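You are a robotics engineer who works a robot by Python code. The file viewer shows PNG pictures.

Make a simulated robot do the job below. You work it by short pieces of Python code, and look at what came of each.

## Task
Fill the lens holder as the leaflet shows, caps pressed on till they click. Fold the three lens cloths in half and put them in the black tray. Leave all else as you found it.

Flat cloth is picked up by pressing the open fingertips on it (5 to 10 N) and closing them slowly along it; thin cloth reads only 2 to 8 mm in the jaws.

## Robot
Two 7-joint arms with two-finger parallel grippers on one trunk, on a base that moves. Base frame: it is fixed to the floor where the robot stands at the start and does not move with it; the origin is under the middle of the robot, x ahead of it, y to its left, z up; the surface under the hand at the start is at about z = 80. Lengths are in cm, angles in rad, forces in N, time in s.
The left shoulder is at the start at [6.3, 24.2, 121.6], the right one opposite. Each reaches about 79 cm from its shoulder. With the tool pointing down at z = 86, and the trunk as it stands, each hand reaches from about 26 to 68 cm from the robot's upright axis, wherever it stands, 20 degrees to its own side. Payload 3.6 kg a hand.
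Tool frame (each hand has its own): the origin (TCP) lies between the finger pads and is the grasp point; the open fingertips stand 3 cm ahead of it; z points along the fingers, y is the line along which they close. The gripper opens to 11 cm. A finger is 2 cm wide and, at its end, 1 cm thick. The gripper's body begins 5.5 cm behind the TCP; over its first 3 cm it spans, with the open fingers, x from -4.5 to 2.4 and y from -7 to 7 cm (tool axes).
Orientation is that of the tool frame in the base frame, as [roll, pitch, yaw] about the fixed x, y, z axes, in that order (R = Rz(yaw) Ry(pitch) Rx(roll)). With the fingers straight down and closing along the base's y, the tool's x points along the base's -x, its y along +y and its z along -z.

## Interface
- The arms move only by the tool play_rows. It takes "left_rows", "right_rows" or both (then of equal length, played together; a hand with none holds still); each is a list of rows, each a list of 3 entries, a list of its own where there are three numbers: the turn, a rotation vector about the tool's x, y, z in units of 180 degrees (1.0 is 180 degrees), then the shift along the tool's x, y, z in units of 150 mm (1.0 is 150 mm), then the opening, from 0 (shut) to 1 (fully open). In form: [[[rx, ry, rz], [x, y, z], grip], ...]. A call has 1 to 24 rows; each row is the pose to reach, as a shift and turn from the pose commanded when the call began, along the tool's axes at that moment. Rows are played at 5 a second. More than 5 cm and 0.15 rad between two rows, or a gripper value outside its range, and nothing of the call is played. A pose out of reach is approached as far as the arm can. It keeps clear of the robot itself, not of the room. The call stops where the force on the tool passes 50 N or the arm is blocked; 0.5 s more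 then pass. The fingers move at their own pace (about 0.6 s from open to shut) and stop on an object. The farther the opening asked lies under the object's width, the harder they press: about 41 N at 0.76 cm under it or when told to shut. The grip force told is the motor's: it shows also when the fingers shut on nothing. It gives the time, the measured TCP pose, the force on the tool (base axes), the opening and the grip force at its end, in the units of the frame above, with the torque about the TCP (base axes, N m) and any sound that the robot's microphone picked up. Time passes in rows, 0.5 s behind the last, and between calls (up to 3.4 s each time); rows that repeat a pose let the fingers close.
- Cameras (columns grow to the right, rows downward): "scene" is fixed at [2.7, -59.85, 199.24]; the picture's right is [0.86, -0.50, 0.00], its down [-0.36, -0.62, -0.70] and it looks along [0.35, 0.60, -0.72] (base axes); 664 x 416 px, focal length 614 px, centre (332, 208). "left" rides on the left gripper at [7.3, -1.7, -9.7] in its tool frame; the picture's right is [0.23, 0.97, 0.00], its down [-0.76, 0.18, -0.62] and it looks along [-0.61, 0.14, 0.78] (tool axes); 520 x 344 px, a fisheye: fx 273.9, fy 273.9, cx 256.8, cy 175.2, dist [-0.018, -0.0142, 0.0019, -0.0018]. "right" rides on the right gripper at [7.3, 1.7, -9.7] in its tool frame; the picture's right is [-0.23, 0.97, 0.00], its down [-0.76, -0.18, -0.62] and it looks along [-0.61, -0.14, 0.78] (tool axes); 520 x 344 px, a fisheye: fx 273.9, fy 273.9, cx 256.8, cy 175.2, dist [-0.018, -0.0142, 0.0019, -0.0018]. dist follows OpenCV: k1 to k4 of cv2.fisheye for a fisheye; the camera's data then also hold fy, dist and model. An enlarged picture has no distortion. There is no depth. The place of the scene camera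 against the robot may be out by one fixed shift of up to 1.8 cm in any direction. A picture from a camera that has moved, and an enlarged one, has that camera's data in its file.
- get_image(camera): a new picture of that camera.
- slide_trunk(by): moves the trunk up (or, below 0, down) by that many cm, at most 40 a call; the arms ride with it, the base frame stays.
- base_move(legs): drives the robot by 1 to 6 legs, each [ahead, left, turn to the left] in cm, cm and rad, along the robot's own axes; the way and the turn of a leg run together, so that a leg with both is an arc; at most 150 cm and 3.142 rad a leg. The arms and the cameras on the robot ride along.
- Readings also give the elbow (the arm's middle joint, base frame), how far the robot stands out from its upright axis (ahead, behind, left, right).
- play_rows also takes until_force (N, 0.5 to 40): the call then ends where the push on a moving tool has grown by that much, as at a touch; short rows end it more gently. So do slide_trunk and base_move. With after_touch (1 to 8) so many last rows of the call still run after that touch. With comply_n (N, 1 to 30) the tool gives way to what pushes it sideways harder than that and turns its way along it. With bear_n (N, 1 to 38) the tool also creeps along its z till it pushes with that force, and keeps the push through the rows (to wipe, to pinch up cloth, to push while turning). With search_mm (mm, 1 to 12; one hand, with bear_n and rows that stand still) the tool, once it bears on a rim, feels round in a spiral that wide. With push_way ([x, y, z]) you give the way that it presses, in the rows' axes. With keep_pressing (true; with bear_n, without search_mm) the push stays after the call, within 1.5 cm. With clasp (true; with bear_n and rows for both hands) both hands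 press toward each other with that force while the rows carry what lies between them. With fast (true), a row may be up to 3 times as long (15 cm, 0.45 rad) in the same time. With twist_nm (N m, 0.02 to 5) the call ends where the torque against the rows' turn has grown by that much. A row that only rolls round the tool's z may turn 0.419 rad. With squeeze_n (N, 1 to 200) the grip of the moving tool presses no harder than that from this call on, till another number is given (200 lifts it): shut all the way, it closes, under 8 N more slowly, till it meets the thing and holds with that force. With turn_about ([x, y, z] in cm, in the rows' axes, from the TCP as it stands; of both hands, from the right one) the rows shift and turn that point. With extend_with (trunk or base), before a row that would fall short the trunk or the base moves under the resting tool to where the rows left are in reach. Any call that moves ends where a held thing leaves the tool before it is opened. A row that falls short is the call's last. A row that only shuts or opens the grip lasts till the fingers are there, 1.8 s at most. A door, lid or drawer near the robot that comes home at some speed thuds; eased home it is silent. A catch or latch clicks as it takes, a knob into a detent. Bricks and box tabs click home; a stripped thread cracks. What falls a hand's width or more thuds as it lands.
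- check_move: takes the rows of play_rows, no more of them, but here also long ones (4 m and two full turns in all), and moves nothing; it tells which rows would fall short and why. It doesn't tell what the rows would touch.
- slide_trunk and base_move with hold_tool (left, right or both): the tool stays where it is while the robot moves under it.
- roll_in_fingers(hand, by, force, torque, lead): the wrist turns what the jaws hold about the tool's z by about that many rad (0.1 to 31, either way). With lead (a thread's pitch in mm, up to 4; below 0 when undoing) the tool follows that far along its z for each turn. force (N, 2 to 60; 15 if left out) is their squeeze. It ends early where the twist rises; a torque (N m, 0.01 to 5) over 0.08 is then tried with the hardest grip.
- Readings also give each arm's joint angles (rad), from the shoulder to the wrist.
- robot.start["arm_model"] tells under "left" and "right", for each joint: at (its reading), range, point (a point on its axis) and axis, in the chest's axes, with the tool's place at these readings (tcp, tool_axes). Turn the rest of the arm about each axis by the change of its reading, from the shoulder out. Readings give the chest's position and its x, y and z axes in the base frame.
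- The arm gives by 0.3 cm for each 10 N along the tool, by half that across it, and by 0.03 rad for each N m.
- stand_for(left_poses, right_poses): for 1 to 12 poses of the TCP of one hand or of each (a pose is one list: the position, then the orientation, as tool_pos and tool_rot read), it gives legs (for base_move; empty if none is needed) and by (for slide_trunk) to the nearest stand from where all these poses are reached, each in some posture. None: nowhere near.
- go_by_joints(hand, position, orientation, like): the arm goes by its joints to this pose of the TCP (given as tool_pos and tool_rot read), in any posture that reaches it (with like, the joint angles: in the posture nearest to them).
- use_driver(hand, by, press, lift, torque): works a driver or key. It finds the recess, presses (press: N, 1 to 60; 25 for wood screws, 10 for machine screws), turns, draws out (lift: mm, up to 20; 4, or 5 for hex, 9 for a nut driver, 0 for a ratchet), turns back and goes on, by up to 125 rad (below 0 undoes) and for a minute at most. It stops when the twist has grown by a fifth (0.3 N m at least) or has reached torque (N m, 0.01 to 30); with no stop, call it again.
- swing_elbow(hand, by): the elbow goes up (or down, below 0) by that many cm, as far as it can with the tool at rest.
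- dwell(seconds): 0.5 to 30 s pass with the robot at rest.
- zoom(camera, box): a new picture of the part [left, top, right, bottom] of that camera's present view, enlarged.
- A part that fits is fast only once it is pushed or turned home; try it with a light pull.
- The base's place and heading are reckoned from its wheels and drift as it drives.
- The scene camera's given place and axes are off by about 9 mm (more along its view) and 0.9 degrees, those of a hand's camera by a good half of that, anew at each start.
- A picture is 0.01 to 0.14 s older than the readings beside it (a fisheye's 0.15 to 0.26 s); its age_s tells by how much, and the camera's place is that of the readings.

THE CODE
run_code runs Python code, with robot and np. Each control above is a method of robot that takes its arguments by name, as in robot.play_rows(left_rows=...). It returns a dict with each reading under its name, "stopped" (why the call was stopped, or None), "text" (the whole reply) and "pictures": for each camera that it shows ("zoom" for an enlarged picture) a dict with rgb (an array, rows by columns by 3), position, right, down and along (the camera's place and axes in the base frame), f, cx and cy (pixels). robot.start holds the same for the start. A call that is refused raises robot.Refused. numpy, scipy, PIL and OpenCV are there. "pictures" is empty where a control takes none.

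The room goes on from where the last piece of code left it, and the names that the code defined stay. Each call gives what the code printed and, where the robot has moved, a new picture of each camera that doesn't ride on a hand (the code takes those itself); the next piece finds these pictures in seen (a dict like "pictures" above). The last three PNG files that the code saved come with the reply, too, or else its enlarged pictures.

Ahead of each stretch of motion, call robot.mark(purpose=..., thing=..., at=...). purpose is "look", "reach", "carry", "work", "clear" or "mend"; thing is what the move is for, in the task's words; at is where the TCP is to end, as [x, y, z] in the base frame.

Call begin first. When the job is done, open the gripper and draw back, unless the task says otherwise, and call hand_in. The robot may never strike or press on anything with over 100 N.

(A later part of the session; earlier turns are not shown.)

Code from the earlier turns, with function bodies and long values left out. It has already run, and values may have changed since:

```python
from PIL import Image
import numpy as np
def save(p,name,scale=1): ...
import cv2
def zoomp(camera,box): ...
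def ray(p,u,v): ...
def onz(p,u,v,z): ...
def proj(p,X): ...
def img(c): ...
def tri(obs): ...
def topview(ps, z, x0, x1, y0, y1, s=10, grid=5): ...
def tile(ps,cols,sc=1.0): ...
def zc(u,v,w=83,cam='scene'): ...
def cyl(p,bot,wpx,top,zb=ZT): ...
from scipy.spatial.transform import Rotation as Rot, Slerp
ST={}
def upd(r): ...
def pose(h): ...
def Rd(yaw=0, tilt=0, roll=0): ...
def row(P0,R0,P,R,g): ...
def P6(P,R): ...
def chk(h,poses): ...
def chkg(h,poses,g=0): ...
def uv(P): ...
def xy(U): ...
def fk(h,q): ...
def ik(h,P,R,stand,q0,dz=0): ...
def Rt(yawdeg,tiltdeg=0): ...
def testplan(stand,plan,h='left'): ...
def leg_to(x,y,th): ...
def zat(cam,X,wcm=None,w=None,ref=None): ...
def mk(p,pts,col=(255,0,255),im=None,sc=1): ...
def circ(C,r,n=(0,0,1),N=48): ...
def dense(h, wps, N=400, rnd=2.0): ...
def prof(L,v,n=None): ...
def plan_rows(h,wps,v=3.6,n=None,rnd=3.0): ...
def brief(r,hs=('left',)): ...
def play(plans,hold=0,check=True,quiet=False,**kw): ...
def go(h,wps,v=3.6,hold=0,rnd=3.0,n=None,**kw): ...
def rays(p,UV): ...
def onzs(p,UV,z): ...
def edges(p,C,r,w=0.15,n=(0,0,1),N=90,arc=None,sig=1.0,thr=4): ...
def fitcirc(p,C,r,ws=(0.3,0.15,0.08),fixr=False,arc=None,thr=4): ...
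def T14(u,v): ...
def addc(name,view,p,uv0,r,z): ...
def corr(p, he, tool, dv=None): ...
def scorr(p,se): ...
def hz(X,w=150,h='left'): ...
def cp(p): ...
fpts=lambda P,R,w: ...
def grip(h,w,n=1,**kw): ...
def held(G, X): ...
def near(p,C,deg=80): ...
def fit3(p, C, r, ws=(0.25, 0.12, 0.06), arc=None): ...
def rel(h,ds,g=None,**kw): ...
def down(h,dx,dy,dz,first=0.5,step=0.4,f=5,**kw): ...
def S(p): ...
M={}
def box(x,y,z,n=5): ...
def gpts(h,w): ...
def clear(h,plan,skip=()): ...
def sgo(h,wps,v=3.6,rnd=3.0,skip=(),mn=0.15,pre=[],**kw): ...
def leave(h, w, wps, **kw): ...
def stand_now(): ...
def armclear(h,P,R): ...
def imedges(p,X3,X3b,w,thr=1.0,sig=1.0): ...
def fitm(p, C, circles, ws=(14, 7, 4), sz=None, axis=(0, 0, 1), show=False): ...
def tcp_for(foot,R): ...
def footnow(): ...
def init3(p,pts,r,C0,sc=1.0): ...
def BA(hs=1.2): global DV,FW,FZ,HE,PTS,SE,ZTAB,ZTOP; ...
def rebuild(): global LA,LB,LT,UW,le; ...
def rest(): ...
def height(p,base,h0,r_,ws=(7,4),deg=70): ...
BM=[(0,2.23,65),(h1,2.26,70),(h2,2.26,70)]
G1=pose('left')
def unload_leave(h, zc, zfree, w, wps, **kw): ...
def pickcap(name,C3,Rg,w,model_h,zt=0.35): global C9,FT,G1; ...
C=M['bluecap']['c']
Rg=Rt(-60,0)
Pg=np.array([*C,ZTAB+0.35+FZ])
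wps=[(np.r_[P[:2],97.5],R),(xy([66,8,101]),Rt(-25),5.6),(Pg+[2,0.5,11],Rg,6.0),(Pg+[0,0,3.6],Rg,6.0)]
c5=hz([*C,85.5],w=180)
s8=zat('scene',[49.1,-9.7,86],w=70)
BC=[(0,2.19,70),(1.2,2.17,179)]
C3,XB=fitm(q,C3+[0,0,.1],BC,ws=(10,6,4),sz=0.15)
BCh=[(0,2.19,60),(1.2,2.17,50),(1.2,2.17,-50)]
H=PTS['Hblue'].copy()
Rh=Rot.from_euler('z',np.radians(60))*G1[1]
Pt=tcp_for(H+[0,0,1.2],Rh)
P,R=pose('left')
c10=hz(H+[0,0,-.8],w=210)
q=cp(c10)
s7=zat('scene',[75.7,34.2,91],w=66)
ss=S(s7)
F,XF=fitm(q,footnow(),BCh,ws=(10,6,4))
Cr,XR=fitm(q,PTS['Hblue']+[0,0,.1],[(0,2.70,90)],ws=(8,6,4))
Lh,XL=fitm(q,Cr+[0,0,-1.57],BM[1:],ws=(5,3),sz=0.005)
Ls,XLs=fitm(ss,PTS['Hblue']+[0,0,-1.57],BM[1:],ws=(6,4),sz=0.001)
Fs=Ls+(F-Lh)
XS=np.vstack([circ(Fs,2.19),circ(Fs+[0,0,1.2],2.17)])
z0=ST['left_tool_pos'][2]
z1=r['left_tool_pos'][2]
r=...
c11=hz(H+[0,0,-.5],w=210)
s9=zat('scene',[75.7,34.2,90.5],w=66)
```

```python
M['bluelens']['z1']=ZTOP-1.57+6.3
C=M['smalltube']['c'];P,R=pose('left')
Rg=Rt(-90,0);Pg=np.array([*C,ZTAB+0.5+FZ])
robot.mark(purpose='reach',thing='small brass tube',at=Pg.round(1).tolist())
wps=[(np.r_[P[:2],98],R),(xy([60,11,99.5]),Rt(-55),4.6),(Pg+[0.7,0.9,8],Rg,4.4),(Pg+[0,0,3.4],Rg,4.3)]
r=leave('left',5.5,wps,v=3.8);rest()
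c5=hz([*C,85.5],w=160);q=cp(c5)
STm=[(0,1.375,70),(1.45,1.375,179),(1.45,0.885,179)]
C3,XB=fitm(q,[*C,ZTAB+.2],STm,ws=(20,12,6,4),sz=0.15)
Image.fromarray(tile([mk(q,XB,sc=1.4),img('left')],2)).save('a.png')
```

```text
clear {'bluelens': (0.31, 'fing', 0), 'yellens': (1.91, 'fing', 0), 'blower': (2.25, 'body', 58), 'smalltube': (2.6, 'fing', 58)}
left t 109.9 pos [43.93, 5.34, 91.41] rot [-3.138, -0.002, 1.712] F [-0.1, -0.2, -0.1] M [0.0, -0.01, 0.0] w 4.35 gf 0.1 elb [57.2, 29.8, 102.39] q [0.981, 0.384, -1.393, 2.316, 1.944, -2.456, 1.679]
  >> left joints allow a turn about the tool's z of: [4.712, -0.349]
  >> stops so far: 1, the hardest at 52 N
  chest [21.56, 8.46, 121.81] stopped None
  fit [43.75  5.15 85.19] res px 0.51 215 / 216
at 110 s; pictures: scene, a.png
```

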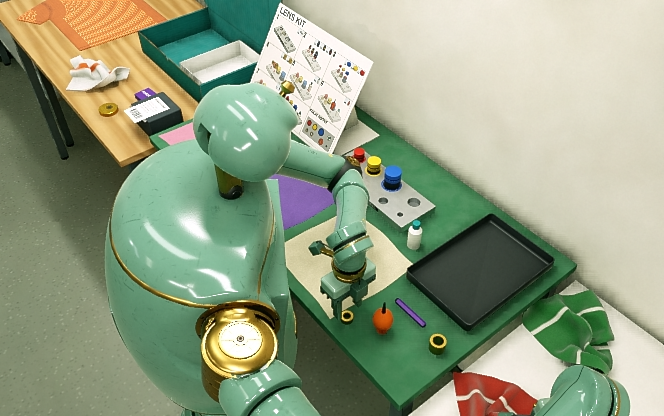

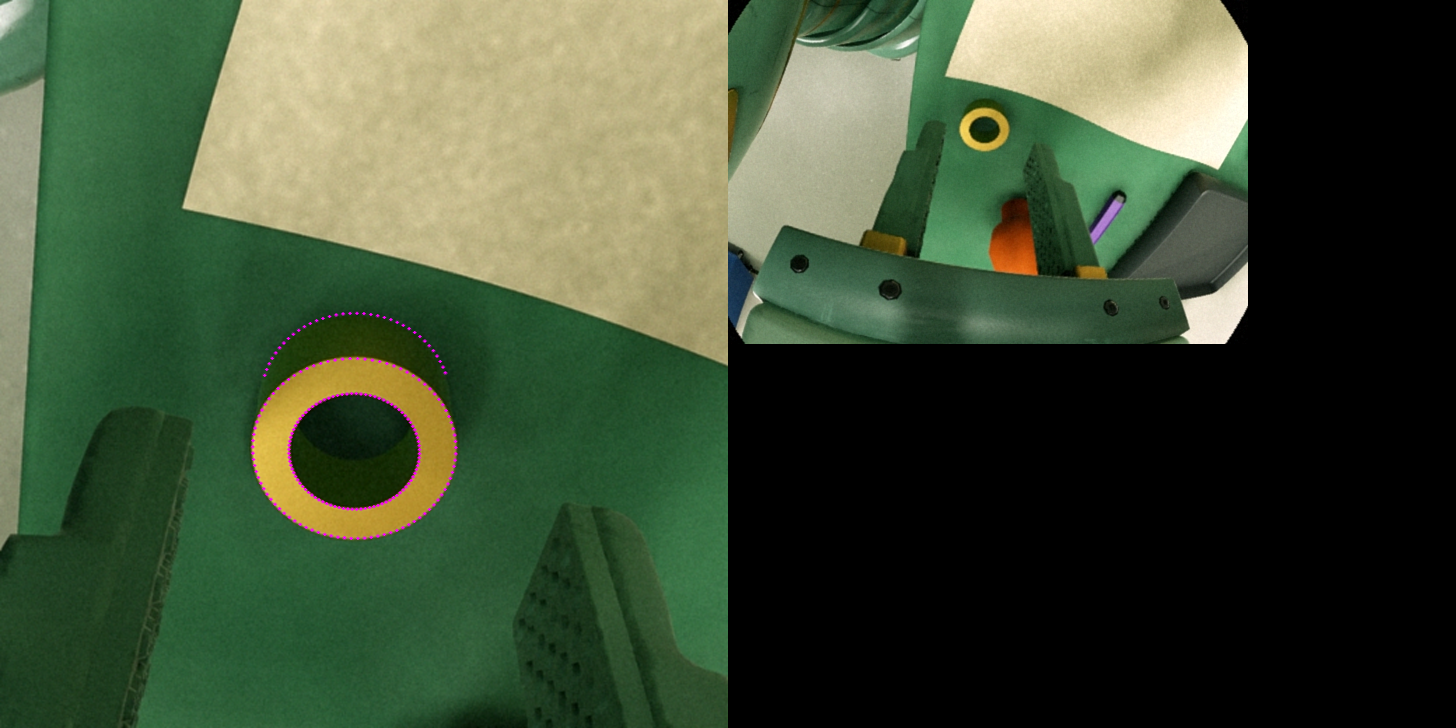

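```python
STh=[(0,1.375,60),(1.45,1.375,50),(1.45,1.375,-50),(1.45,0.885,179)]
r,im0=pickcap('smalltube',C3,Rg,4.2,STh,zt=0.45);assert 2.4<r['left_grip_width']<3.0
pg=M['peg1'];H=np.r_[pg['c'],pg['z1']];Rh=Rot.from_euler('z',np.radians(90))*G1[1];Pt=tcp_for(H+[0,0,1.3],Rh);P,R=pose('left')
robot.mark(purpose='carry',thing='small brass tube',at=(Pt-[0,0,2.7]).round(1).tolist())
del M['smalltube']
r=sgo('left',[(P+[0.6,1.2,7],R),(xy([60,22,97]),Rot.from_euler('z',np.radians(55))*R),(Pt+[-0.5,-0.3,2.5],Rh),(Pt,Rh)],v=3.6,rnd=3);rest()
c10=hz(H+[0,0,.5],w=170);q=cp(c10);s7=zat('scene',[68.3,46.3,89],w=55);ss=S(s7)
F,XF=fitm(q,footnow(),STh,ws=(10,6,4))
Image.fromarray(tile([mk(q,np.vstack([XF,circ([*pg['c'],ZTOP+.1],.82)]),sc=1.5),mk(ss,circ([*pg['c'],ZTOP],.82),sc=1.4)],2)).save('a.png')
```

```text
clear {'blower': (-0.01, 'body', 3), 'table': (0.86, 'fing', 4)}
Traceback (most recent call last):
  File "code53", line 3, in <module>
    r,im0=pickcap('smalltube',C3,Rg,4.2,STh,zt=0.45);assert 2.4<r['left_grip_width']<3.0
          ~~~~~~~^^^^^^^^^^^^^^^^^^^^^^^^^^^^^^^^^^^
  File "code46", line 5, in pickcap
    r=sgo('left',[(Pg+[0,0,1.8],Rg,w),(Pg,Rg,w)],v=0.9,rnd=0.6,until_force=6,skip=(name,),mn=0.1)
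  File "code19", line 41, in sgo
    assert clear(h,plan_rows(h,wps,1.0,None,rnd),skip)>=mn,'too close'
           ^^^^^^^^^^^^^^^^^^^^^^^^^^^^^^^^^^^^^^^^^^^^^^^
AssertionError: too close
at 110 s; pictures: none, as the robot has not moved
```

```python
M['nozzle']=dict(c=M['blower']['c'],r=0.6,z0=ZTAB,z1=M['blower']['z1']+.3);M['blower']['z1']=ZTAB+7.3;M['blower']['r']=2.25
r,im0=pickcap('smalltube',C3,Rg,4.2,STh,zt=0.45);assert 2.4<r['left_grip_width']<3.0
pg=M['peg1'];H=np.r_[pg['c'],pg['z1']];Rh=Rot.from_euler('z',np.radians(90))*G1[1];Pt=tcp_for(H+[0,0,1.3],Rh);P,R=pose('left')
robot.mark(purpose='carry',thing='small brass tube',at=(Pt-[0,0,2.7]).round(1).tolist())
del M['smalltube']
r=sgo('left',[(P+[0.6,1.2,7],R),(xy([60,22,97]),Rot.from_euler('z',np.radians(55))*R),(Pt+[-0.5,-0.3,2.5],Rh),(Pt,Rh)],v=3.6,rnd=3);rest()
c10=hz(H+[0,0,.5],w=170);q=cp(c10);s7=zat('scene',[68.3,46.3,89],w=55);ss=S(s7)
F,XF=fitm(q,footnow(),STh,ws=(10,6,4))
Image.fromarray(tile([mk(q,np.vstack([XF,circ([*pg['c'],ZTOP+.1],.82)]),sc=1.5),mk(ss,circ([*pg['c'],ZTOP],.82),sc=1.4)],2)).save('a.png')
```

```text
clear {'table': (0.86, 'fing', 4), 'nozzle': (1.59, 'body', 2), 'blower': (1.85, 'body', 4)}
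left t 112.1 pos [43.68, 5.2, 88.42] rot [-3.136, 0.001, 1.714] F [-0.2, -0.2, 0.2] M [0.02, -0.03, 0.0] w 4.35 gf 0.1 elb [55.09, 30.81, 99.9] q [0.866, 0.389, -1.384, 2.267, 1.798, -2.433, 1.574]
  >> left joints allow a turn about the tool's z of: [4.712, -0.698]
  >> stops so far: 1, the hardest at 52 N
  chest [21.55, 8.47, 121.81] stopped None
left t 113.4 pos [43.68, 5.17, 88.43] rot [3.138, 0.0, 1.719] F [-0.1, 0.2, -0.4] M [-0.03, -0.01, 0.01] w 2.62 gf 24.4 elb [54.9, 30.69, 99.81] q [0.857, 0.384, -1.381, 2.267, 1.803, -2.457, 1.595]
  >> left joints allow a turn about the tool's z of: [4.712, -0.698]
  >> stops so far: 1, the hardest at 52 N
  chest [21.55, 8.47, 121.83] stopped None
  fit [43.63  5.04 85.15] res px 0.44 171 / 173
FT [-0.117108   -0.07664695  3.28145375]
clear {'table': (1.24, 'fing', 0), 'nozzle': (1.69, 'body', 0), 'peg1': (1.79, 'fing', 59), 'blower': (2.25, 'body', 0)}
CHECK: left hand would fall short: row 6, 7, 8, 9, 10, 11, 12, 13, 14 (row 6: joint 4 at its end (1 is at the shoulder); short by 3.4 cm and 0.122 rad; another posture of the arm reaches the last pose; with extend_with the robot looks for a place from which the rows are in reach)
Traceback (most recent call last):
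  File "code54", line 7, in <module>
    r=sgo('left',[(P+[0.6,1.2,7],R),(xy([60,22,97]),Rot.from_euler('z',np.radians(55))*R),(Pt+[-0.5,-0.3,2.5],Rh),(Pt,Rh)],v=3.6,rnd=3);rest()
  File "code19", line 42, in sgo
    return play({h:pl},**kw)
  File "code13", line 41, in play
    if 'every row' not in c['text']: print('CHECK:',c['text']);raise RuntimeError('not in reach')
                                                               ^^^^^^^^^^^^^^^^^^^^^^^^^^^^^^^^^^
RuntimeError: not in reach
at 113 s; pictures: scene, 308_zoom.png
```

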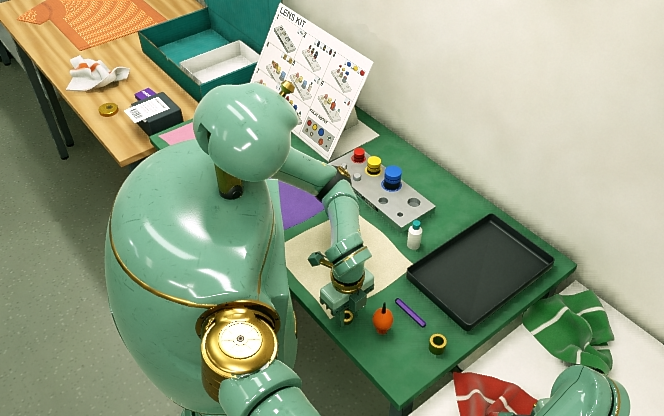

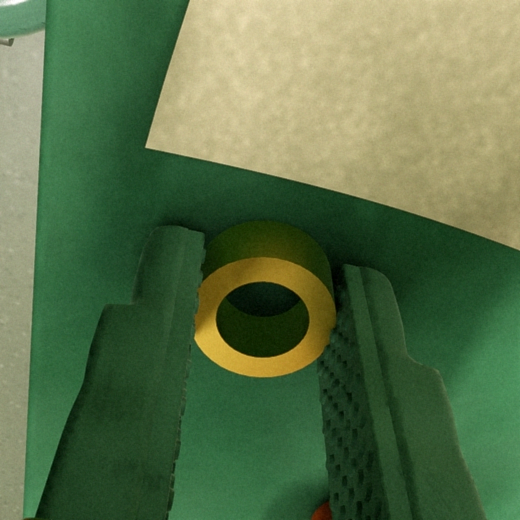

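```python
def Rz(deg): return Rot.from_euler('z',np.radians(deg))
P,R=pose('left');print(uv(P))
r=sgo('left',[(xy([45,-0.8,93.5]),R),(xy([57,3,97]),Rz(20)*R),(xy([66,15,97.5]),Rz(55)*R),(Pt+[-0.4,-0.8,2.8],Rh),(Pt,Rh)],v=3.6,rnd=3.5);rest()
c10=hz(H+[0,0,.5],w=170);q=cp(c10);s7=zat('scene',[68.3,46.3,89],w=55);ss=S(s7)
F,XF=fitm(q,footnow(),STh,ws=(10,6,4))
Image.fromarray(tile([mk(q,np.vstack([XF,circ([*pg['c'],ZTOP+.1],.82)]),sc=1.5),mk(ss,circ([*pg['c'],ZTOP],.82),sc=1.4)],2)).save('a.png')
```

```text
[43.96742616 -1.23965184 88.43      ]
clear {'table': (1.25, 'fing', 0), 'nozzle': (1.66, 'body', 0), 'peg1': (1.79, 'fing', 62), 'blower': (2.26, 'body', 0)}
left t 117.7 pos [67.58, 46.46, 93.02] rot [3.133, -0.005, -2.995] F [0.1, 0.1, -0.5] M [-0.01, 0.01, -0.01] w 2.62 gf 24.3 elb [44.69, 58.89, 124.39] q [0.625, 1.717, -0.934, 1.89, 1.937, -1.342, 1.134]
  >> left joints allow a turn about the tool's z of: [4.014, -1.92]
  >> stops so far: 1, the hardest at 52 N
  chest [21.55, 8.5, 121.84] stopped None
  fit [67.65 46.46 89.83] res px 0.48 170 / 173
at 118 s; pictures: scene, a.png
```

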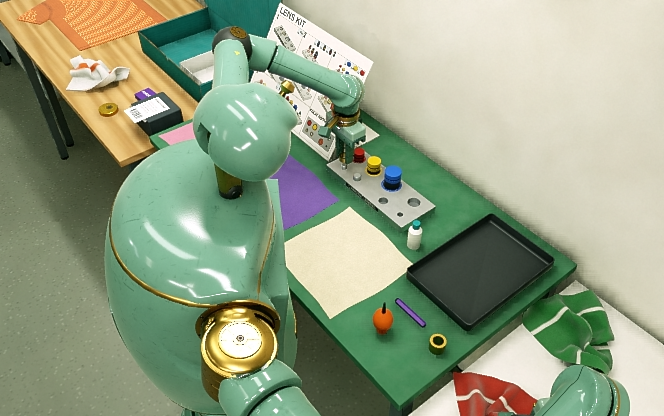

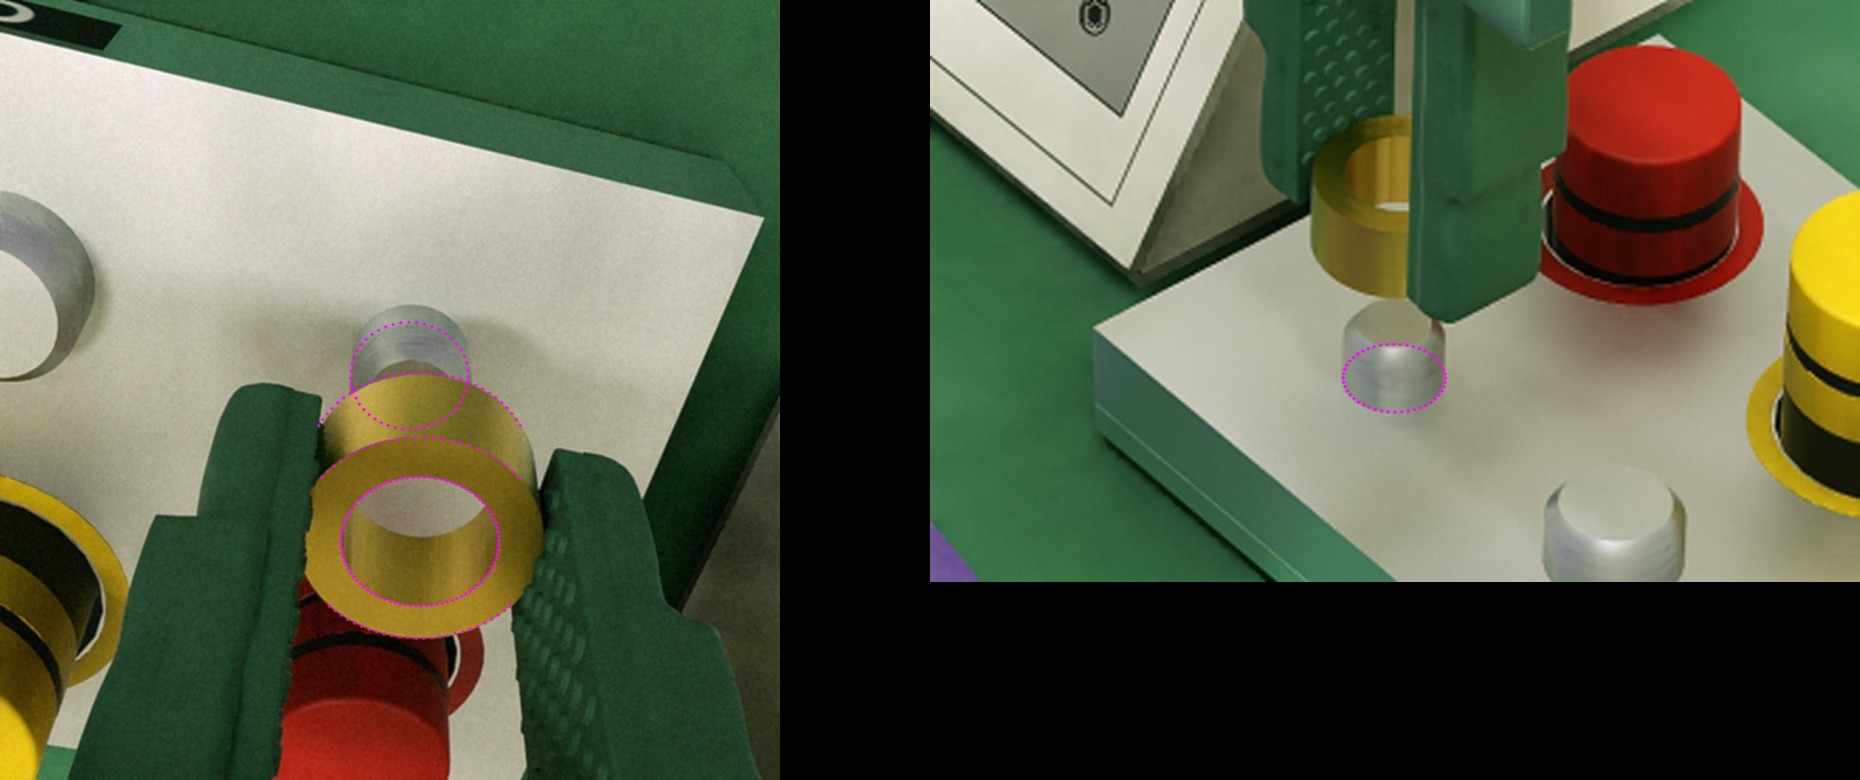

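```python
cy=hz(PTS['Hyel'],w=150);Cy,XY=fitm(cp(cy),PTS['Hyel'],[(0,2.305,80)],ws=(14,8,4));print('offset by yellow ring',(Cy-PTS['Hyel']).round(2))
zt=Cy[2]
Pp,XP=fitm(q,np.r_[pg['c']+[-0.25,0],zt],[(0,0.82,75)],ws=(8,5,3),sz=0.003)
Ps,XPs=fitm(ss,np.r_[pg['c'],ZTOP],[(0,0.82,80)],ws=(5,3),sz=0.001)
Fs=Ps+(F-Pp);print('hand',(Pp-F).round(2))
Image.fromarray(tile([mk(q,np.vstack([XF,XP]),sc=1.3),mk(ss,np.vstack([XPs,circ(Fs,1.375),circ(Fs+[0,0,1.45],1.375)]),sc=1.4),mk(cp(cy),XY)],3)).save('a.png')
```

```text
fit [74.96 41.4  86.31] res px 0.59 28 / 41
offset by yellow ring [ 0.92 -0.1  -0.89]
  fit [67.53 46.27 86.31] res px 1.18 20 / 38
  fit [67.67 46.34 87.2 ] res px 0.06 39 / 41
hand [-0.12 -0.2  -3.52]
at 118 s; pictures: none, as the robot has not moved
```

```python
Pp,XP=fitm(q,np.r_[pg['c']+[-0.25,0],ZTOP],[(0,0.82,75)],ws=(8,5,3),sz=0.003)
print('corner',onz(q,763/1.5,217/1.5,ZTOP).round(2),PTS['cFL'].round(2))
Fs=Ps+(F-Pp);print('hand',(Pp-F).round(2))
Fs2,XS=fitm(ss,Fs,[(0,1.375,80),(1.45,1.375,-80),(1.45,0.885,179)],ws=(8,5,3),sz=0.001);print('scene',(Ps-Fs2).round(2))
Image.fromarray(tile([mk(q,np.vstack([XF,XP]),sc=1.3),mk(ss,np.vstack([XPs,XS]),sc=1.6)],2)).save('b.png')
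```

```text
fit [67.49 46.28 87.2 ] res px 0.17 36 / 38
corner [63.95 49.73 87.2 ] [64.13 49.81 87.2 ]
hand [-0.16 -0.18 -2.63]
  fit [67.86 46.56 89.83] res px 0.57 118 / 172
scene [-0.19 -0.22 -2.63]
at 118 s; pictures: none, as the robot has not moved
```

View /workdir/runs/start0/b.png

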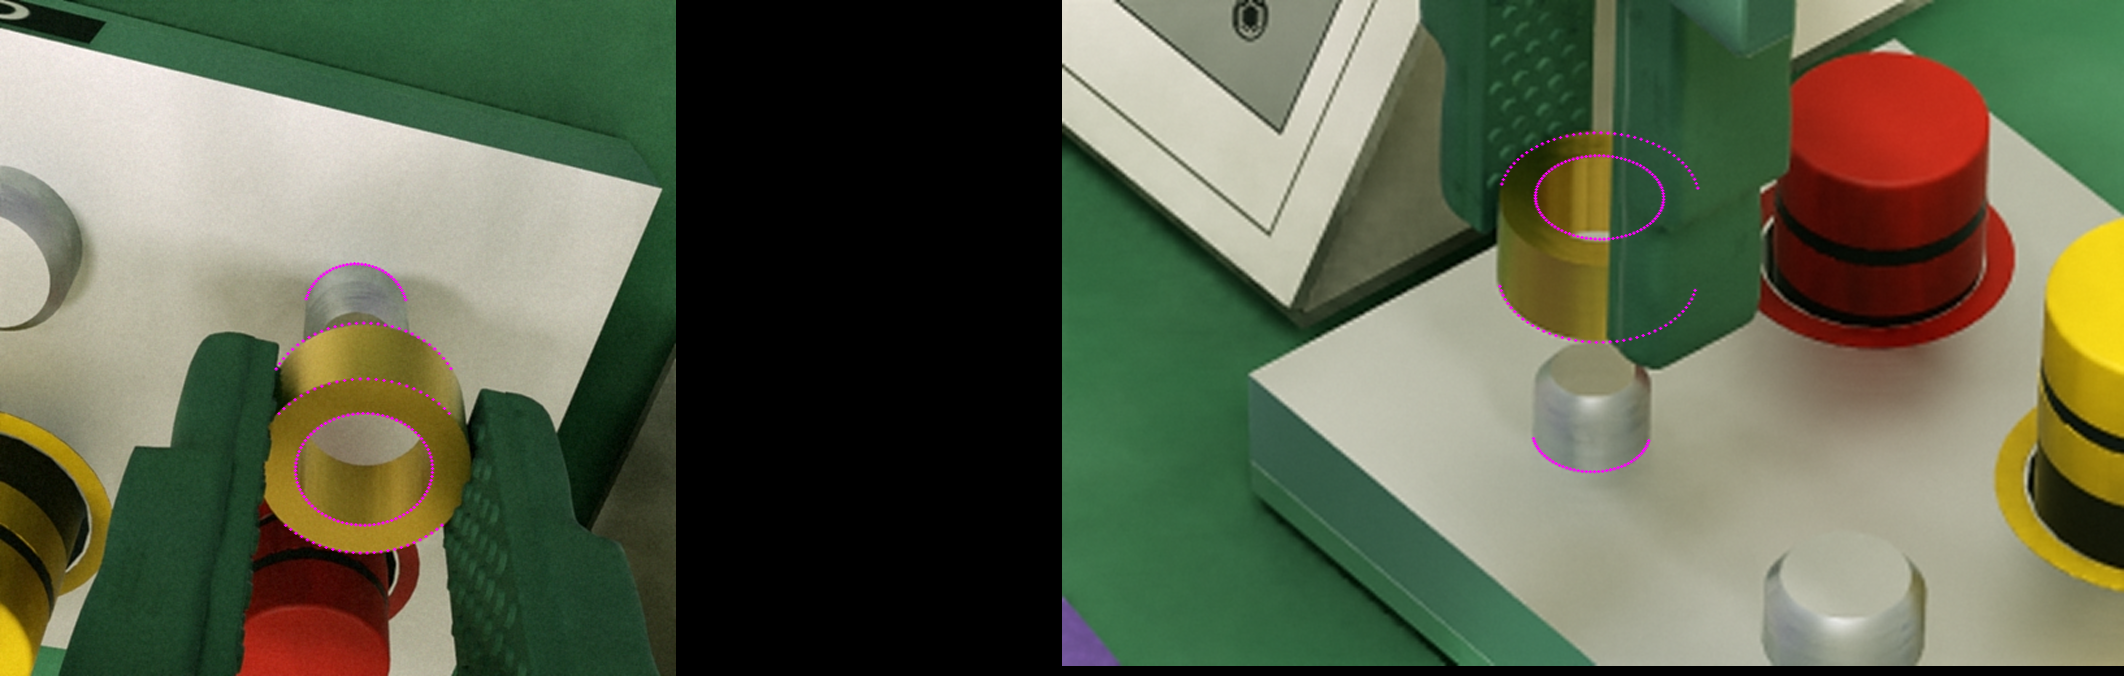

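```python
z0=ST['left_tool_pos'][2]
r=down('left',-0.17,-0.2,3.0,first=0.7,step=0.3,f=5);z1=r['left_tool_pos'][2];print('sank',z0-z1);rest()
c11=hz(H+[0,0,-.5],w=170);s9=zat('scene',[68.3,46.3,88],w=55)
Image.fromarray(tile([cv2.resize(c11['rgb'],None,fx=1.1,fy=1.1),cv2.resize(s9['rgb'],None,fx=1.1,fy=1.1)],2)).save('a.png')
```

```text
left t 120.9 pos [67.47, 46.21, 90.37] rot [3.133, -0.005, -2.995] F [-1.2, 0.4, -0.3] M [0.03, -0.05, 0.01] w 2.62 gf 24.5 elb [45.3, 58.69, 123.0] q [0.595, 1.67, -0.96, 1.868, 1.869, -1.286, 1.134]
  >> left joints allow a turn about the tool's z of: [4.014, -1.745]
  >> stops so far: 1, the hardest at 52 N
  >> stopped in row 10 (left hand): the force on the tool changed by as much as was asked; the commanded pose now lies on the row's line, as far along as the tool got
  chest [21.53, 8.5, 121.84] stopped stopped in row 10 (left hand): the force on the tool changed by as much as was asked; the commanded pose now lies on the row's line, as far along as the tool got
sank 2.6899999999999977
at 121 s; pictures: scene, a.png
```

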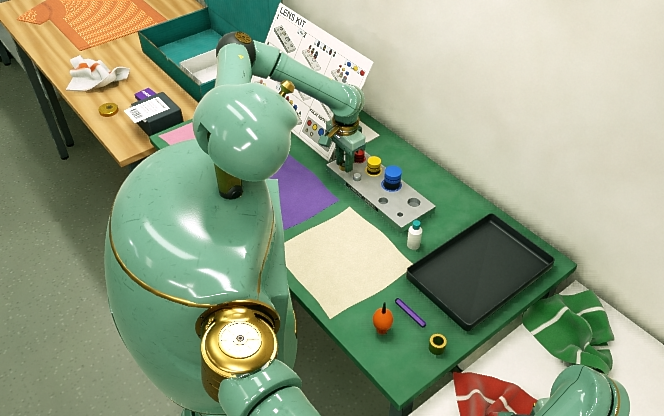

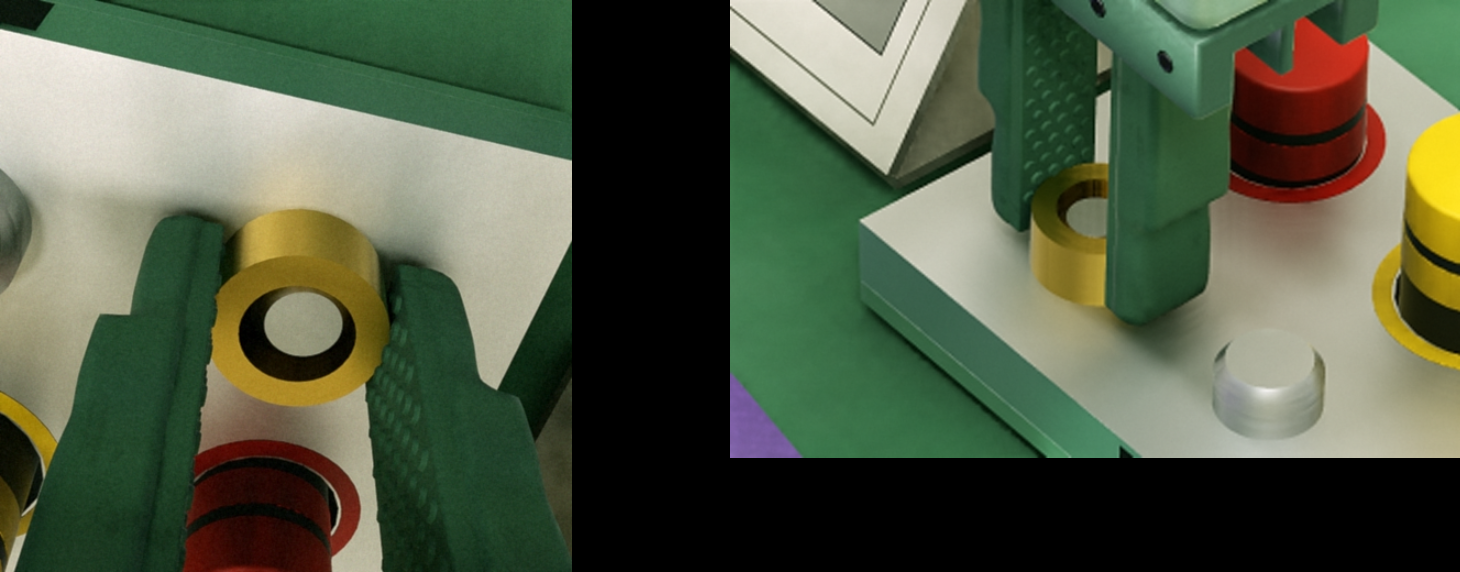

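```python
M['peg1'].update(r=1.375,z1=ZTOP+1.45)
C=M['bigtube']['c'];P,R=pose('left')
Rg=Rt(-45,0);Pg=np.array([*C,ZTAB+1.3+FZ])
robot.mark(purpose='reach',thing='tall brass tube',at=Pg.round(1).tolist())
wps=[(np.r_[P[:2],95],R),(xy([68,20,98]),Rt(-10),4.6),(xy([61,-8,98.5]),Rt(-35),5.0),(Pg+[0.3,0.6,7],Rg,5.0),(Pg+[0,0,3.8],Rg,5.0)]
r=leave('left',4.0,wps,v=4.0);rest()
c5=hz([*C,86.5],w=170);q=cp(c5)
BTm=[(0,1.68,70),(2.8,1.68,179),(2.8,1.18,179)]
C3,XB=fitm(q,[C[0]-.1,C[1]-.3,ZTAB+.2],BTm,ws=(20,12,6,4),sz=0.15)
Image.fromarray(tile([mk(q,XB,sc=1.4),img('left')],2)).save('a.png')
```

```text
clear {'peg1': (0.55, 'fing', 0), 'holder': (0.75, 'fing', 0), 'peg2': (1.23, 'fing', 0), 'bigtube': (2.49, 'fing', 67), 'leaflet': (2.92, 'body', 0)}
left t 126.5 pos [57.05, -10.4, 92.85] rot [-3.14, 0.003, 2.502] F [-0.1, 0.1, 0.3] M [-0.02, -0.01, 0.0] w 4.92 gf 0.1 elb [56.3, 17.9, 105.29] q [1.105, 0.009, -1.143, 1.482, 1.801, -2.367, 1.876]
  >> left joints allow a turn about the tool's z of: [4.887, -1.222]
  >> stops so far: 1, the hardest at 52 N
  chest [21.56, 8.45, 121.79] stopped None
  fit [ 56.8  -10.67  85.19] res px 0.5 216 / 216
at 127 s; pictures: scene, a.png
```

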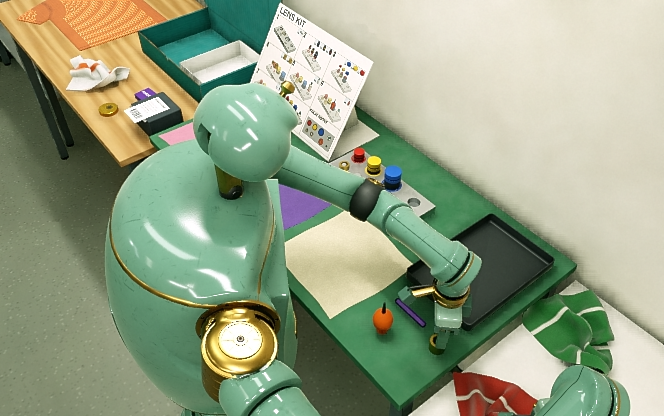

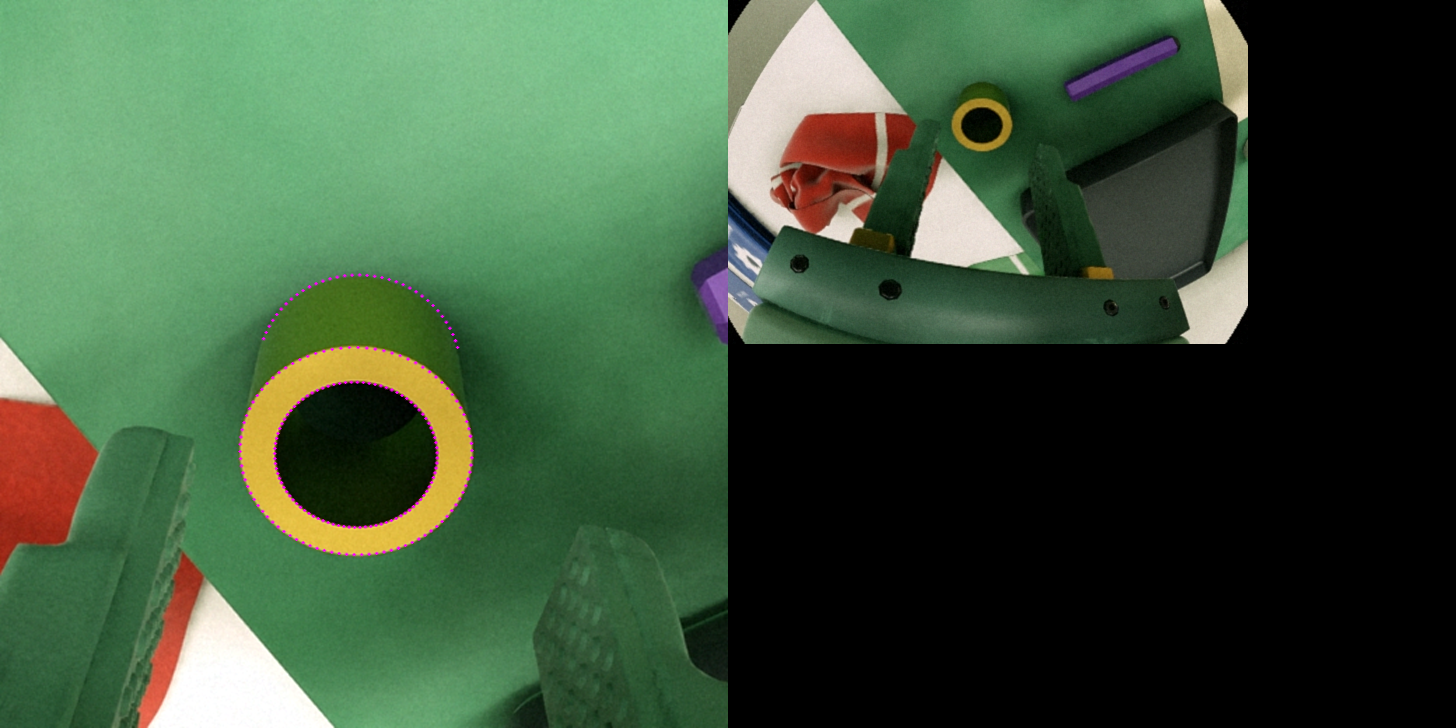

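```python
penview=hz([57,-0.7,85.7],w=170)
BTh=[(0,1.68,60),(2.8,1.68,50),(2.8,1.68,-50),(2.8,1.18,179)]
r,im0=pickcap('bigtube',C3,Rg,4.8,BTh,zt=1.4);assert 3.0<r['left_grip_width']<3.6
pg=M['peg2'];H=np.r_[pg['c']+[-0.17,-0.17],pg['z1']];Rh=Rz(45)*G1[1];Pt=tcp_for(H+[0,0,1.2],Rh);P,R=pose('left')
robot.mark(purpose='carry',thing='tall brass tube',at=(Pt-[0,0,2.6]).round(1).tolist())
del M['bigtube']
r=sgo('left',[(P+[0.3,0.8,7.5],R),(xy([62,-3,99]),Rz(12)*R),(xy([68,18,98.5]),Rz(35)*R),(Pt+[-0.4,-0.8,2.8],Rh),(Pt,Rh)],v=3.8,rnd=3.5);rest()
c10=hz(H+[0,0,.8],w=180);q=cp(c10);s7=zat('scene',[69.1,40.9,89.5],w=58);ss=S(s7)
F,XF=fitm(q,footnow(),BTh,ws=(10,6,4))
Pp,XP=fitm(q,np.r_[H[:2],ZTOP],[(0,1.12,75)],ws=(9,5,3),sz=0.003)
Ps,XPs=fitm(ss,np.r_[pg['c'],ZTOP],[(0,1.12,80)],ws=(5,3),sz=0.001)
Fs=Ps+(F-Pp);print('hand',(Pp-F).round(2))
Fs2,XS=fitm(ss,Fs,[(0,1.68,80),(2.8,1.68,-80),(2.8,1.18,179)],ws=(8,5,3),sz=0.001);print('scene',(Ps-Fs2).round(2))
Image.fromarray(tile([mk(q,np.vstack([XF,XP]),sc=1.4),mk(ss,np.vstack([XPs,XS]),sc=1.4)],2)).save('a.png')
```

```text
clear {'table': (1.81, 'fing', 5)}
left t 129.0 pos [56.82, -10.71, 89.37] rot [-3.14, 0.003, 2.502] F [0.3, 0.1, 0.2] M [-0.04, 0.03, 0.0] w 4.92 gf 0.0 elb [54.49, 17.81, 103.21] q [1.016, -0.016, -1.126, 1.424, 1.642, -2.293, 1.765]
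  >> left joints allow a turn about the tool's z of: [4.712, -1.222]
  >> stops so far: 1, the hardest at 52 N
  chest [21.54, 8.47, 121.87] stopped None
left t 130.4 pos [56.82, -10.65, 89.37] rot [3.141, 0.003, 2.502] F [1.8, -0.7, 1.8] M [0.01, -0.04, 0.01] w 3.33 gf 24.2 elb [54.61, 17.81, 103.21] q [1.016, -0.012, -1.127, 1.428, 1.646, -2.295, 1.768]
  >> left joints allow a turn about the tool's z of: [4.712, -1.222]
  >> stops so far: 1, the hardest at 52 N
  chest [21.56, 8.46, 121.87] stopped None
  fit [ 56.78 -10.65  85.17] res px 0.51 173 / 173
FT [ 0.04264904 -0.03100829  4.2014457 ]
clear {'table': (2.19, 'fing', 0), 'peg2': (2.61, 'fing', 63), 'yellens': (2.93, 'fing', 63)}
left t 135.0 pos [68.24, 40.81, 94.02] rot [3.136, -0.002, -2.989] F [-0.2, -0.1, -0.8] M [-0.02, -0.02, 0.0] w 3.33 gf 24.1 elb [46.6, 58.1, 121.29] q [0.62, 1.592, -0.792, 1.963, 1.923, -1.543, 1.386]
  >> left joints allow a turn about the tool's z of: [4.363, -1.571]
  >> stops so far: 1, the hardest at 52 N
  chest [21.58, 8.49, 121.77] stopped None
  fit [68.22 40.8  89.82] res px 0.45 169 / 173
  fit [68.3  40.71 87.2 ] res px 0.65 24 / 38
  fit [68.47 40.94 87.2 ] res px 0.15 39 / 41
hand [ 0.08 -0.09 -2.62]
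  fit [68.35 40.88 89.82] res px 0.45 131 / 172
scene [ 0.12  0.06 -2.62]
at 136 s; pictures: scene, a.png
```

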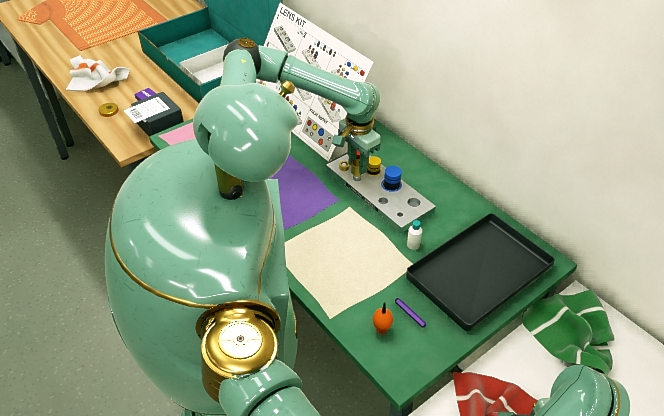

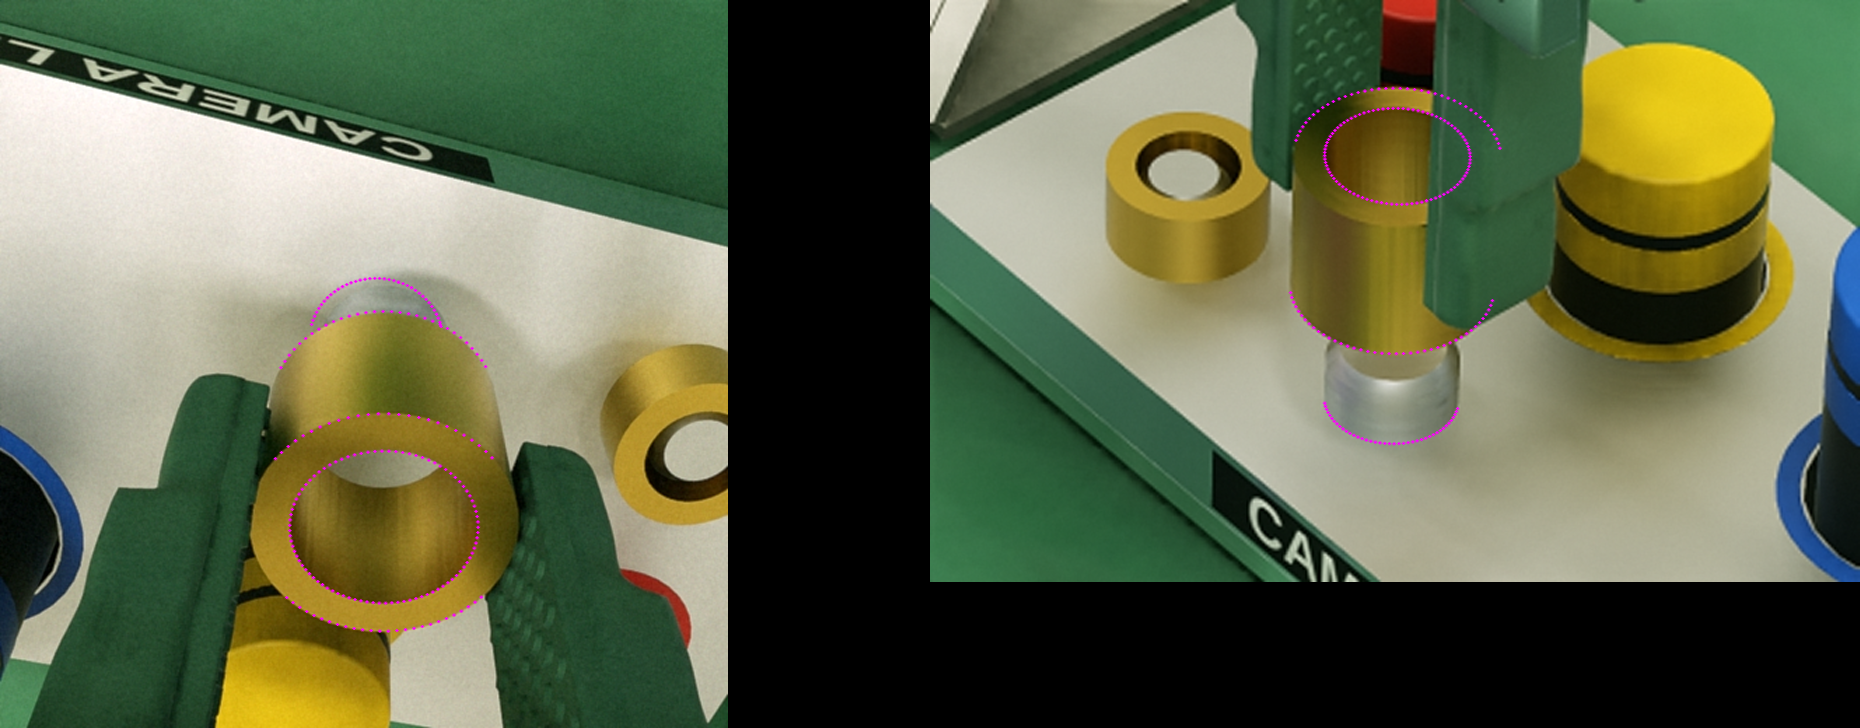

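```python
z0=ST['left_tool_pos'][2]
r=down('left',0.09,0.0,3.0,first=0.7,step=0.3,f=5);z1=r['left_tool_pos'][2];print('sank',z0-z1)
assert z0-z1>2.4
M['peg2'].update(r=1.68,z1=ZTOP+2.8)
C=M['bottle']['c'];P,R=pose('left')
Rg=Rt(0,0);Pg=np.array([*C,ZTAB+3.5+FZ])
robot.mark(purpose='reach',thing='bottle',at=Pg.round(1).tolist())
wps=[(np.r_[P[:2],95.5],R),(xy([72,18,98]),Rg,5.0),(Pg+[0,0.3,6.8],Rg,5.2),(Pg+[0,0,5.6],Rg,5.2)]
r=leave('left',4.5,wps,v=3.2);rest()
c5=hz([*C,88.5],w=170);q=cp(c5);s8=zat('scene',[69.8,15.4,89],w=70);ss=S(s8)
Cs,XS=fitm(ss,[*C,ZTAB],[(0,1.58,70)],ws=(10,6,4),sz=0.001)
hs_=height(ss,Cs,5.4,1.6,ws=(12,7,4));print(hs_)
BOm=[(0,1.58,60),(hs_,1.6,70),(7.75,0.85,179)]
C3,XB=fitm(q,[C[0],C[1]-.2,ZTAB+.2],BOm,ws=(20,12,6,4),sz=0.15)
Image.fromarray(tile([mk(q,XB,sc=1.4),mk(ss,np.vstack([XS,circ(Cs+[0,0,hs_],1.6),circ(Cs+[0,0,7.75],.85)]),sc=1.3)],2)).save('a.png')
```

```text
left t 138.1 pos [68.38, 40.83, 91.37] rot [3.138, 0.0, -2.989] F [0.1, 0.7, -1.2] M [-0.03, -0.02, 0.01] w 3.33 gf 24.9 elb [47.01, 57.79, 120.0] q [0.586, 1.55, -0.819, 1.929, 1.852, -1.485, 1.363]
  >> left joints allow a turn about the tool's z of: [4.363, -1.571]
  >> stops so far: 1, the hardest at 52 N
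  >> stopped in row 10 (left hand): the force on the tool changed by as much as was asked; the commanded pose now lies on the row's line, as far along as the tool got
  chest [21.56, 8.49, 121.77] stopped stopped in row 10 (left hand): the force on the tool changed by as much as was asked; the commanded pose now lies on the row's line, as far along as the tool got
sank 2.6499999999999915
clear {'peg2': (0.47, 'fing', 1), 'peg1': (0.99, 'fing', 0), 'bottle': (1.67, 'fing', 31), 'holder': (1.77, 'fing', 0)}
left t 141.6 pos [69.19, 15.75, 96.71] rot [-3.14, 0.002, -3.0] F [-0.1, -0.6, -0.2] M [0.07, -0.01, 0.01] w 5.13 gf 0.1 elb [59.0, 42.41, 110.4] q [1.112, 0.833, -1.004, 1.899, 2.046, -2.246, 2.253]
  >> left joints allow a turn about the tool's z of: [5.585, -0.873]
  >> stops so far: 1, the hardest at 52 N
  chest [21.57, 8.48, 121.77] stopped None
  fit [69.34 15.88 84.78] res px 0.0 36 / 36
  fit [69.3  15.85 90.18] res px 0.06 33 / 36
5.352300738855888
  fit [69.22 15.66 85.25] res px 0.6 147 / 157
at 142 s; pictures: scene, a.png
```

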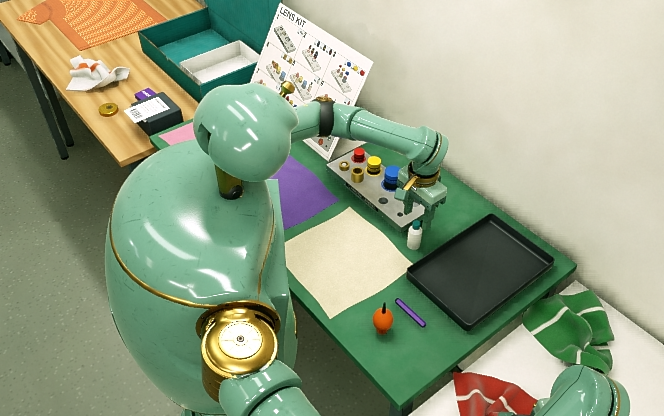

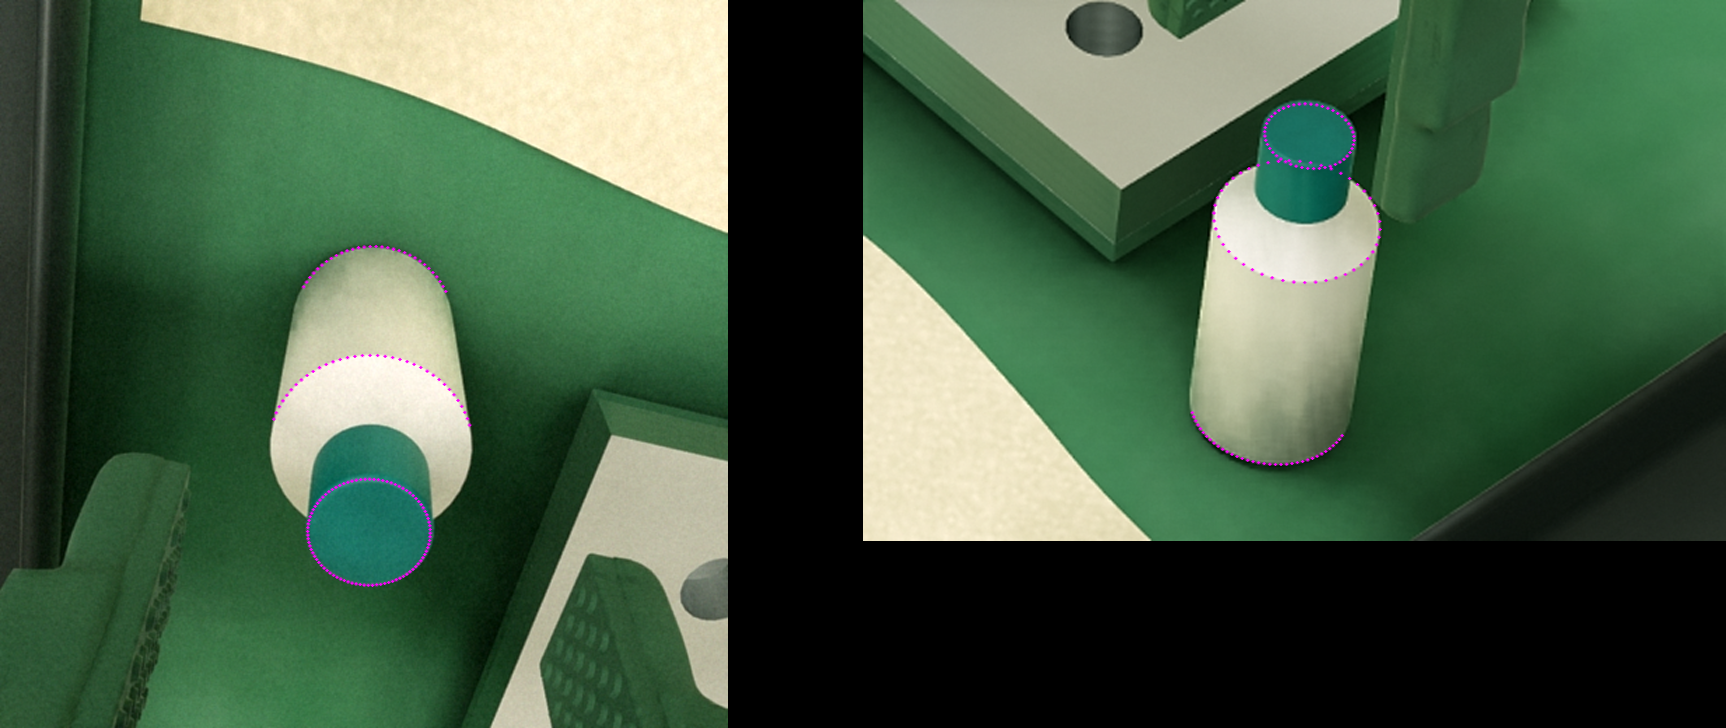

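```python
Pg=np.array([69.27,15.66,85.1+3.2+FZ])
r=sgo('left',[(Pg+[0,0,3],Rg,5.0),(Pg,Rg,4.8)],v=1.2,rnd=0.6,until_force=6,skip=('bottle',),mn=0.1);assert not r['stopped']
r=grip('left',0,squeeze_n=12);assert 2.9<r['left_grip_width']<3.4
BOh=[(0,1.58,60),(hs_,1.6,60),(7.75,0.86,179)]
c9=hz(C3+[0,0,4],w=230);G1=pose('left');C9,X9=fitm(cp(c9),C3,BOh,ws=(14,8,4));FT=G1[1].inv().apply(C9-G1[0]);print('FT',FT)
H=PTS['Hbottle']+[0,-0.1,0.15];Rh=G1[1];Pt=tcp_for(H+[0,0,1.0],Rh);P,R=pose('left')
robot.mark(purpose='carry',thing='bottle',at=(Pt-[0,0,2.6]).round(1).tolist())
del M['bottle']
r=sgo('left',[(P+[0,0,4.8],R),(Pt+[0,0,1.5],Rh),(Pt,Rh)],v=2.4,rnd=2.0);rest()
c10=hz(H+[0,0,4],w=230);q=cp(c10);c12=hz(H+[0,0,.5],w=120);s7=zat('scene',[77,25.8,90],w=70);ss=S(s7)
F,XF=fitm(q,footnow(),BOh,ws=(10,6,4))
Cr,XR=fitm(cp(c12),H,[(0,1.65,80)],ws=(14,8,4),sz=0.01)
Fs=PTS['Hbottle']+(F-Cr);print('hand',(Cr-F).round(2))
Fs2,XS=fitm(ss,Fs,[(0,1.58,70)],ws=(8,5,3),sz=0.001);print('scene',(PTS['Hbottle']-Fs2).round(2))
Image.fromarray(tile([mk(q,XF,sc=1.2),mk(cp(c12),np.vstack([XF,XR]),sc=1.2),mk(ss,XS,sc=0.95)],3)).save('a.png')
```

```text
clear {'holder': (1.77, 'fing', 7)}
left t 145.0 pos [69.28, 15.73, 91.1] rot [-3.138, 0.0, -2.991] F [-0.2, 0.1, 0.1] M [-0.02, -0.02, 0.01] w 4.83 gf 0.0 elb [57.41, 42.01, 106.8] q [0.949, 0.789, -0.955, 1.838, 1.84, -2.143, 2.131]
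  >> left joints allow a turn about the tool's z of: [5.411, -0.873]
  >> stops so far: 1, the hardest at 52 N
  chest [21.56, 8.48, 121.82] stopped None
left t 146.5 pos [69.32, 15.71, 91.12] rot [-3.14, -0.002, -2.991] F [-0.3, 0.4, 0.0] M [-0.06, -0.04, 0.0] w 3.08 gf 8.8 elb [57.49, 42.0, 106.88] q [0.953, 0.787, -0.956, 1.834, 1.843, -2.145, 2.131]
  >> left joints allow a turn about the tool's z of: [5.411, -0.873]
  >> stops so far: 1, the hardest at 52 N
  chest [21.57, 8.48, 121.82] stopped None
  fit [69.24 15.75 85.16] res px 0.41 127 / 152
FT [0.06073481 0.05962327 5.958598  ]
clear {}
left t 148.8 pos [76.42, 25.97, 94.28] rot [-3.14, -0.002, -2.991] F [-0.5, 0.1, -0.2] M [-0.03, -0.06, 0.01] w 3.08 gf 8.5 elb [56.4, 46.6, 109.71] q [0.948, 0.953, -0.784, 1.656, 1.929, -2.155, 1.791]
  >> left joints allow a turn about the tool's z of: [5.061, -1.222]
  >> stops so far: 1, the hardest at 52 N
  chest [21.57, 8.49, 121.8] stopped None
  fit [76.4  25.97 88.31] res px 0.48 130 / 152
  fit [76.52 25.94 87.35] res px 0.35 41 / 41
hand [ 0.12 -0.03 -0.96]
  fit [76.35 26.07 88.16] res px 0.02 36 / 36
scene [ 0.03  0.01 -0.96]
at 149 s; pictures: scene, a.png
```

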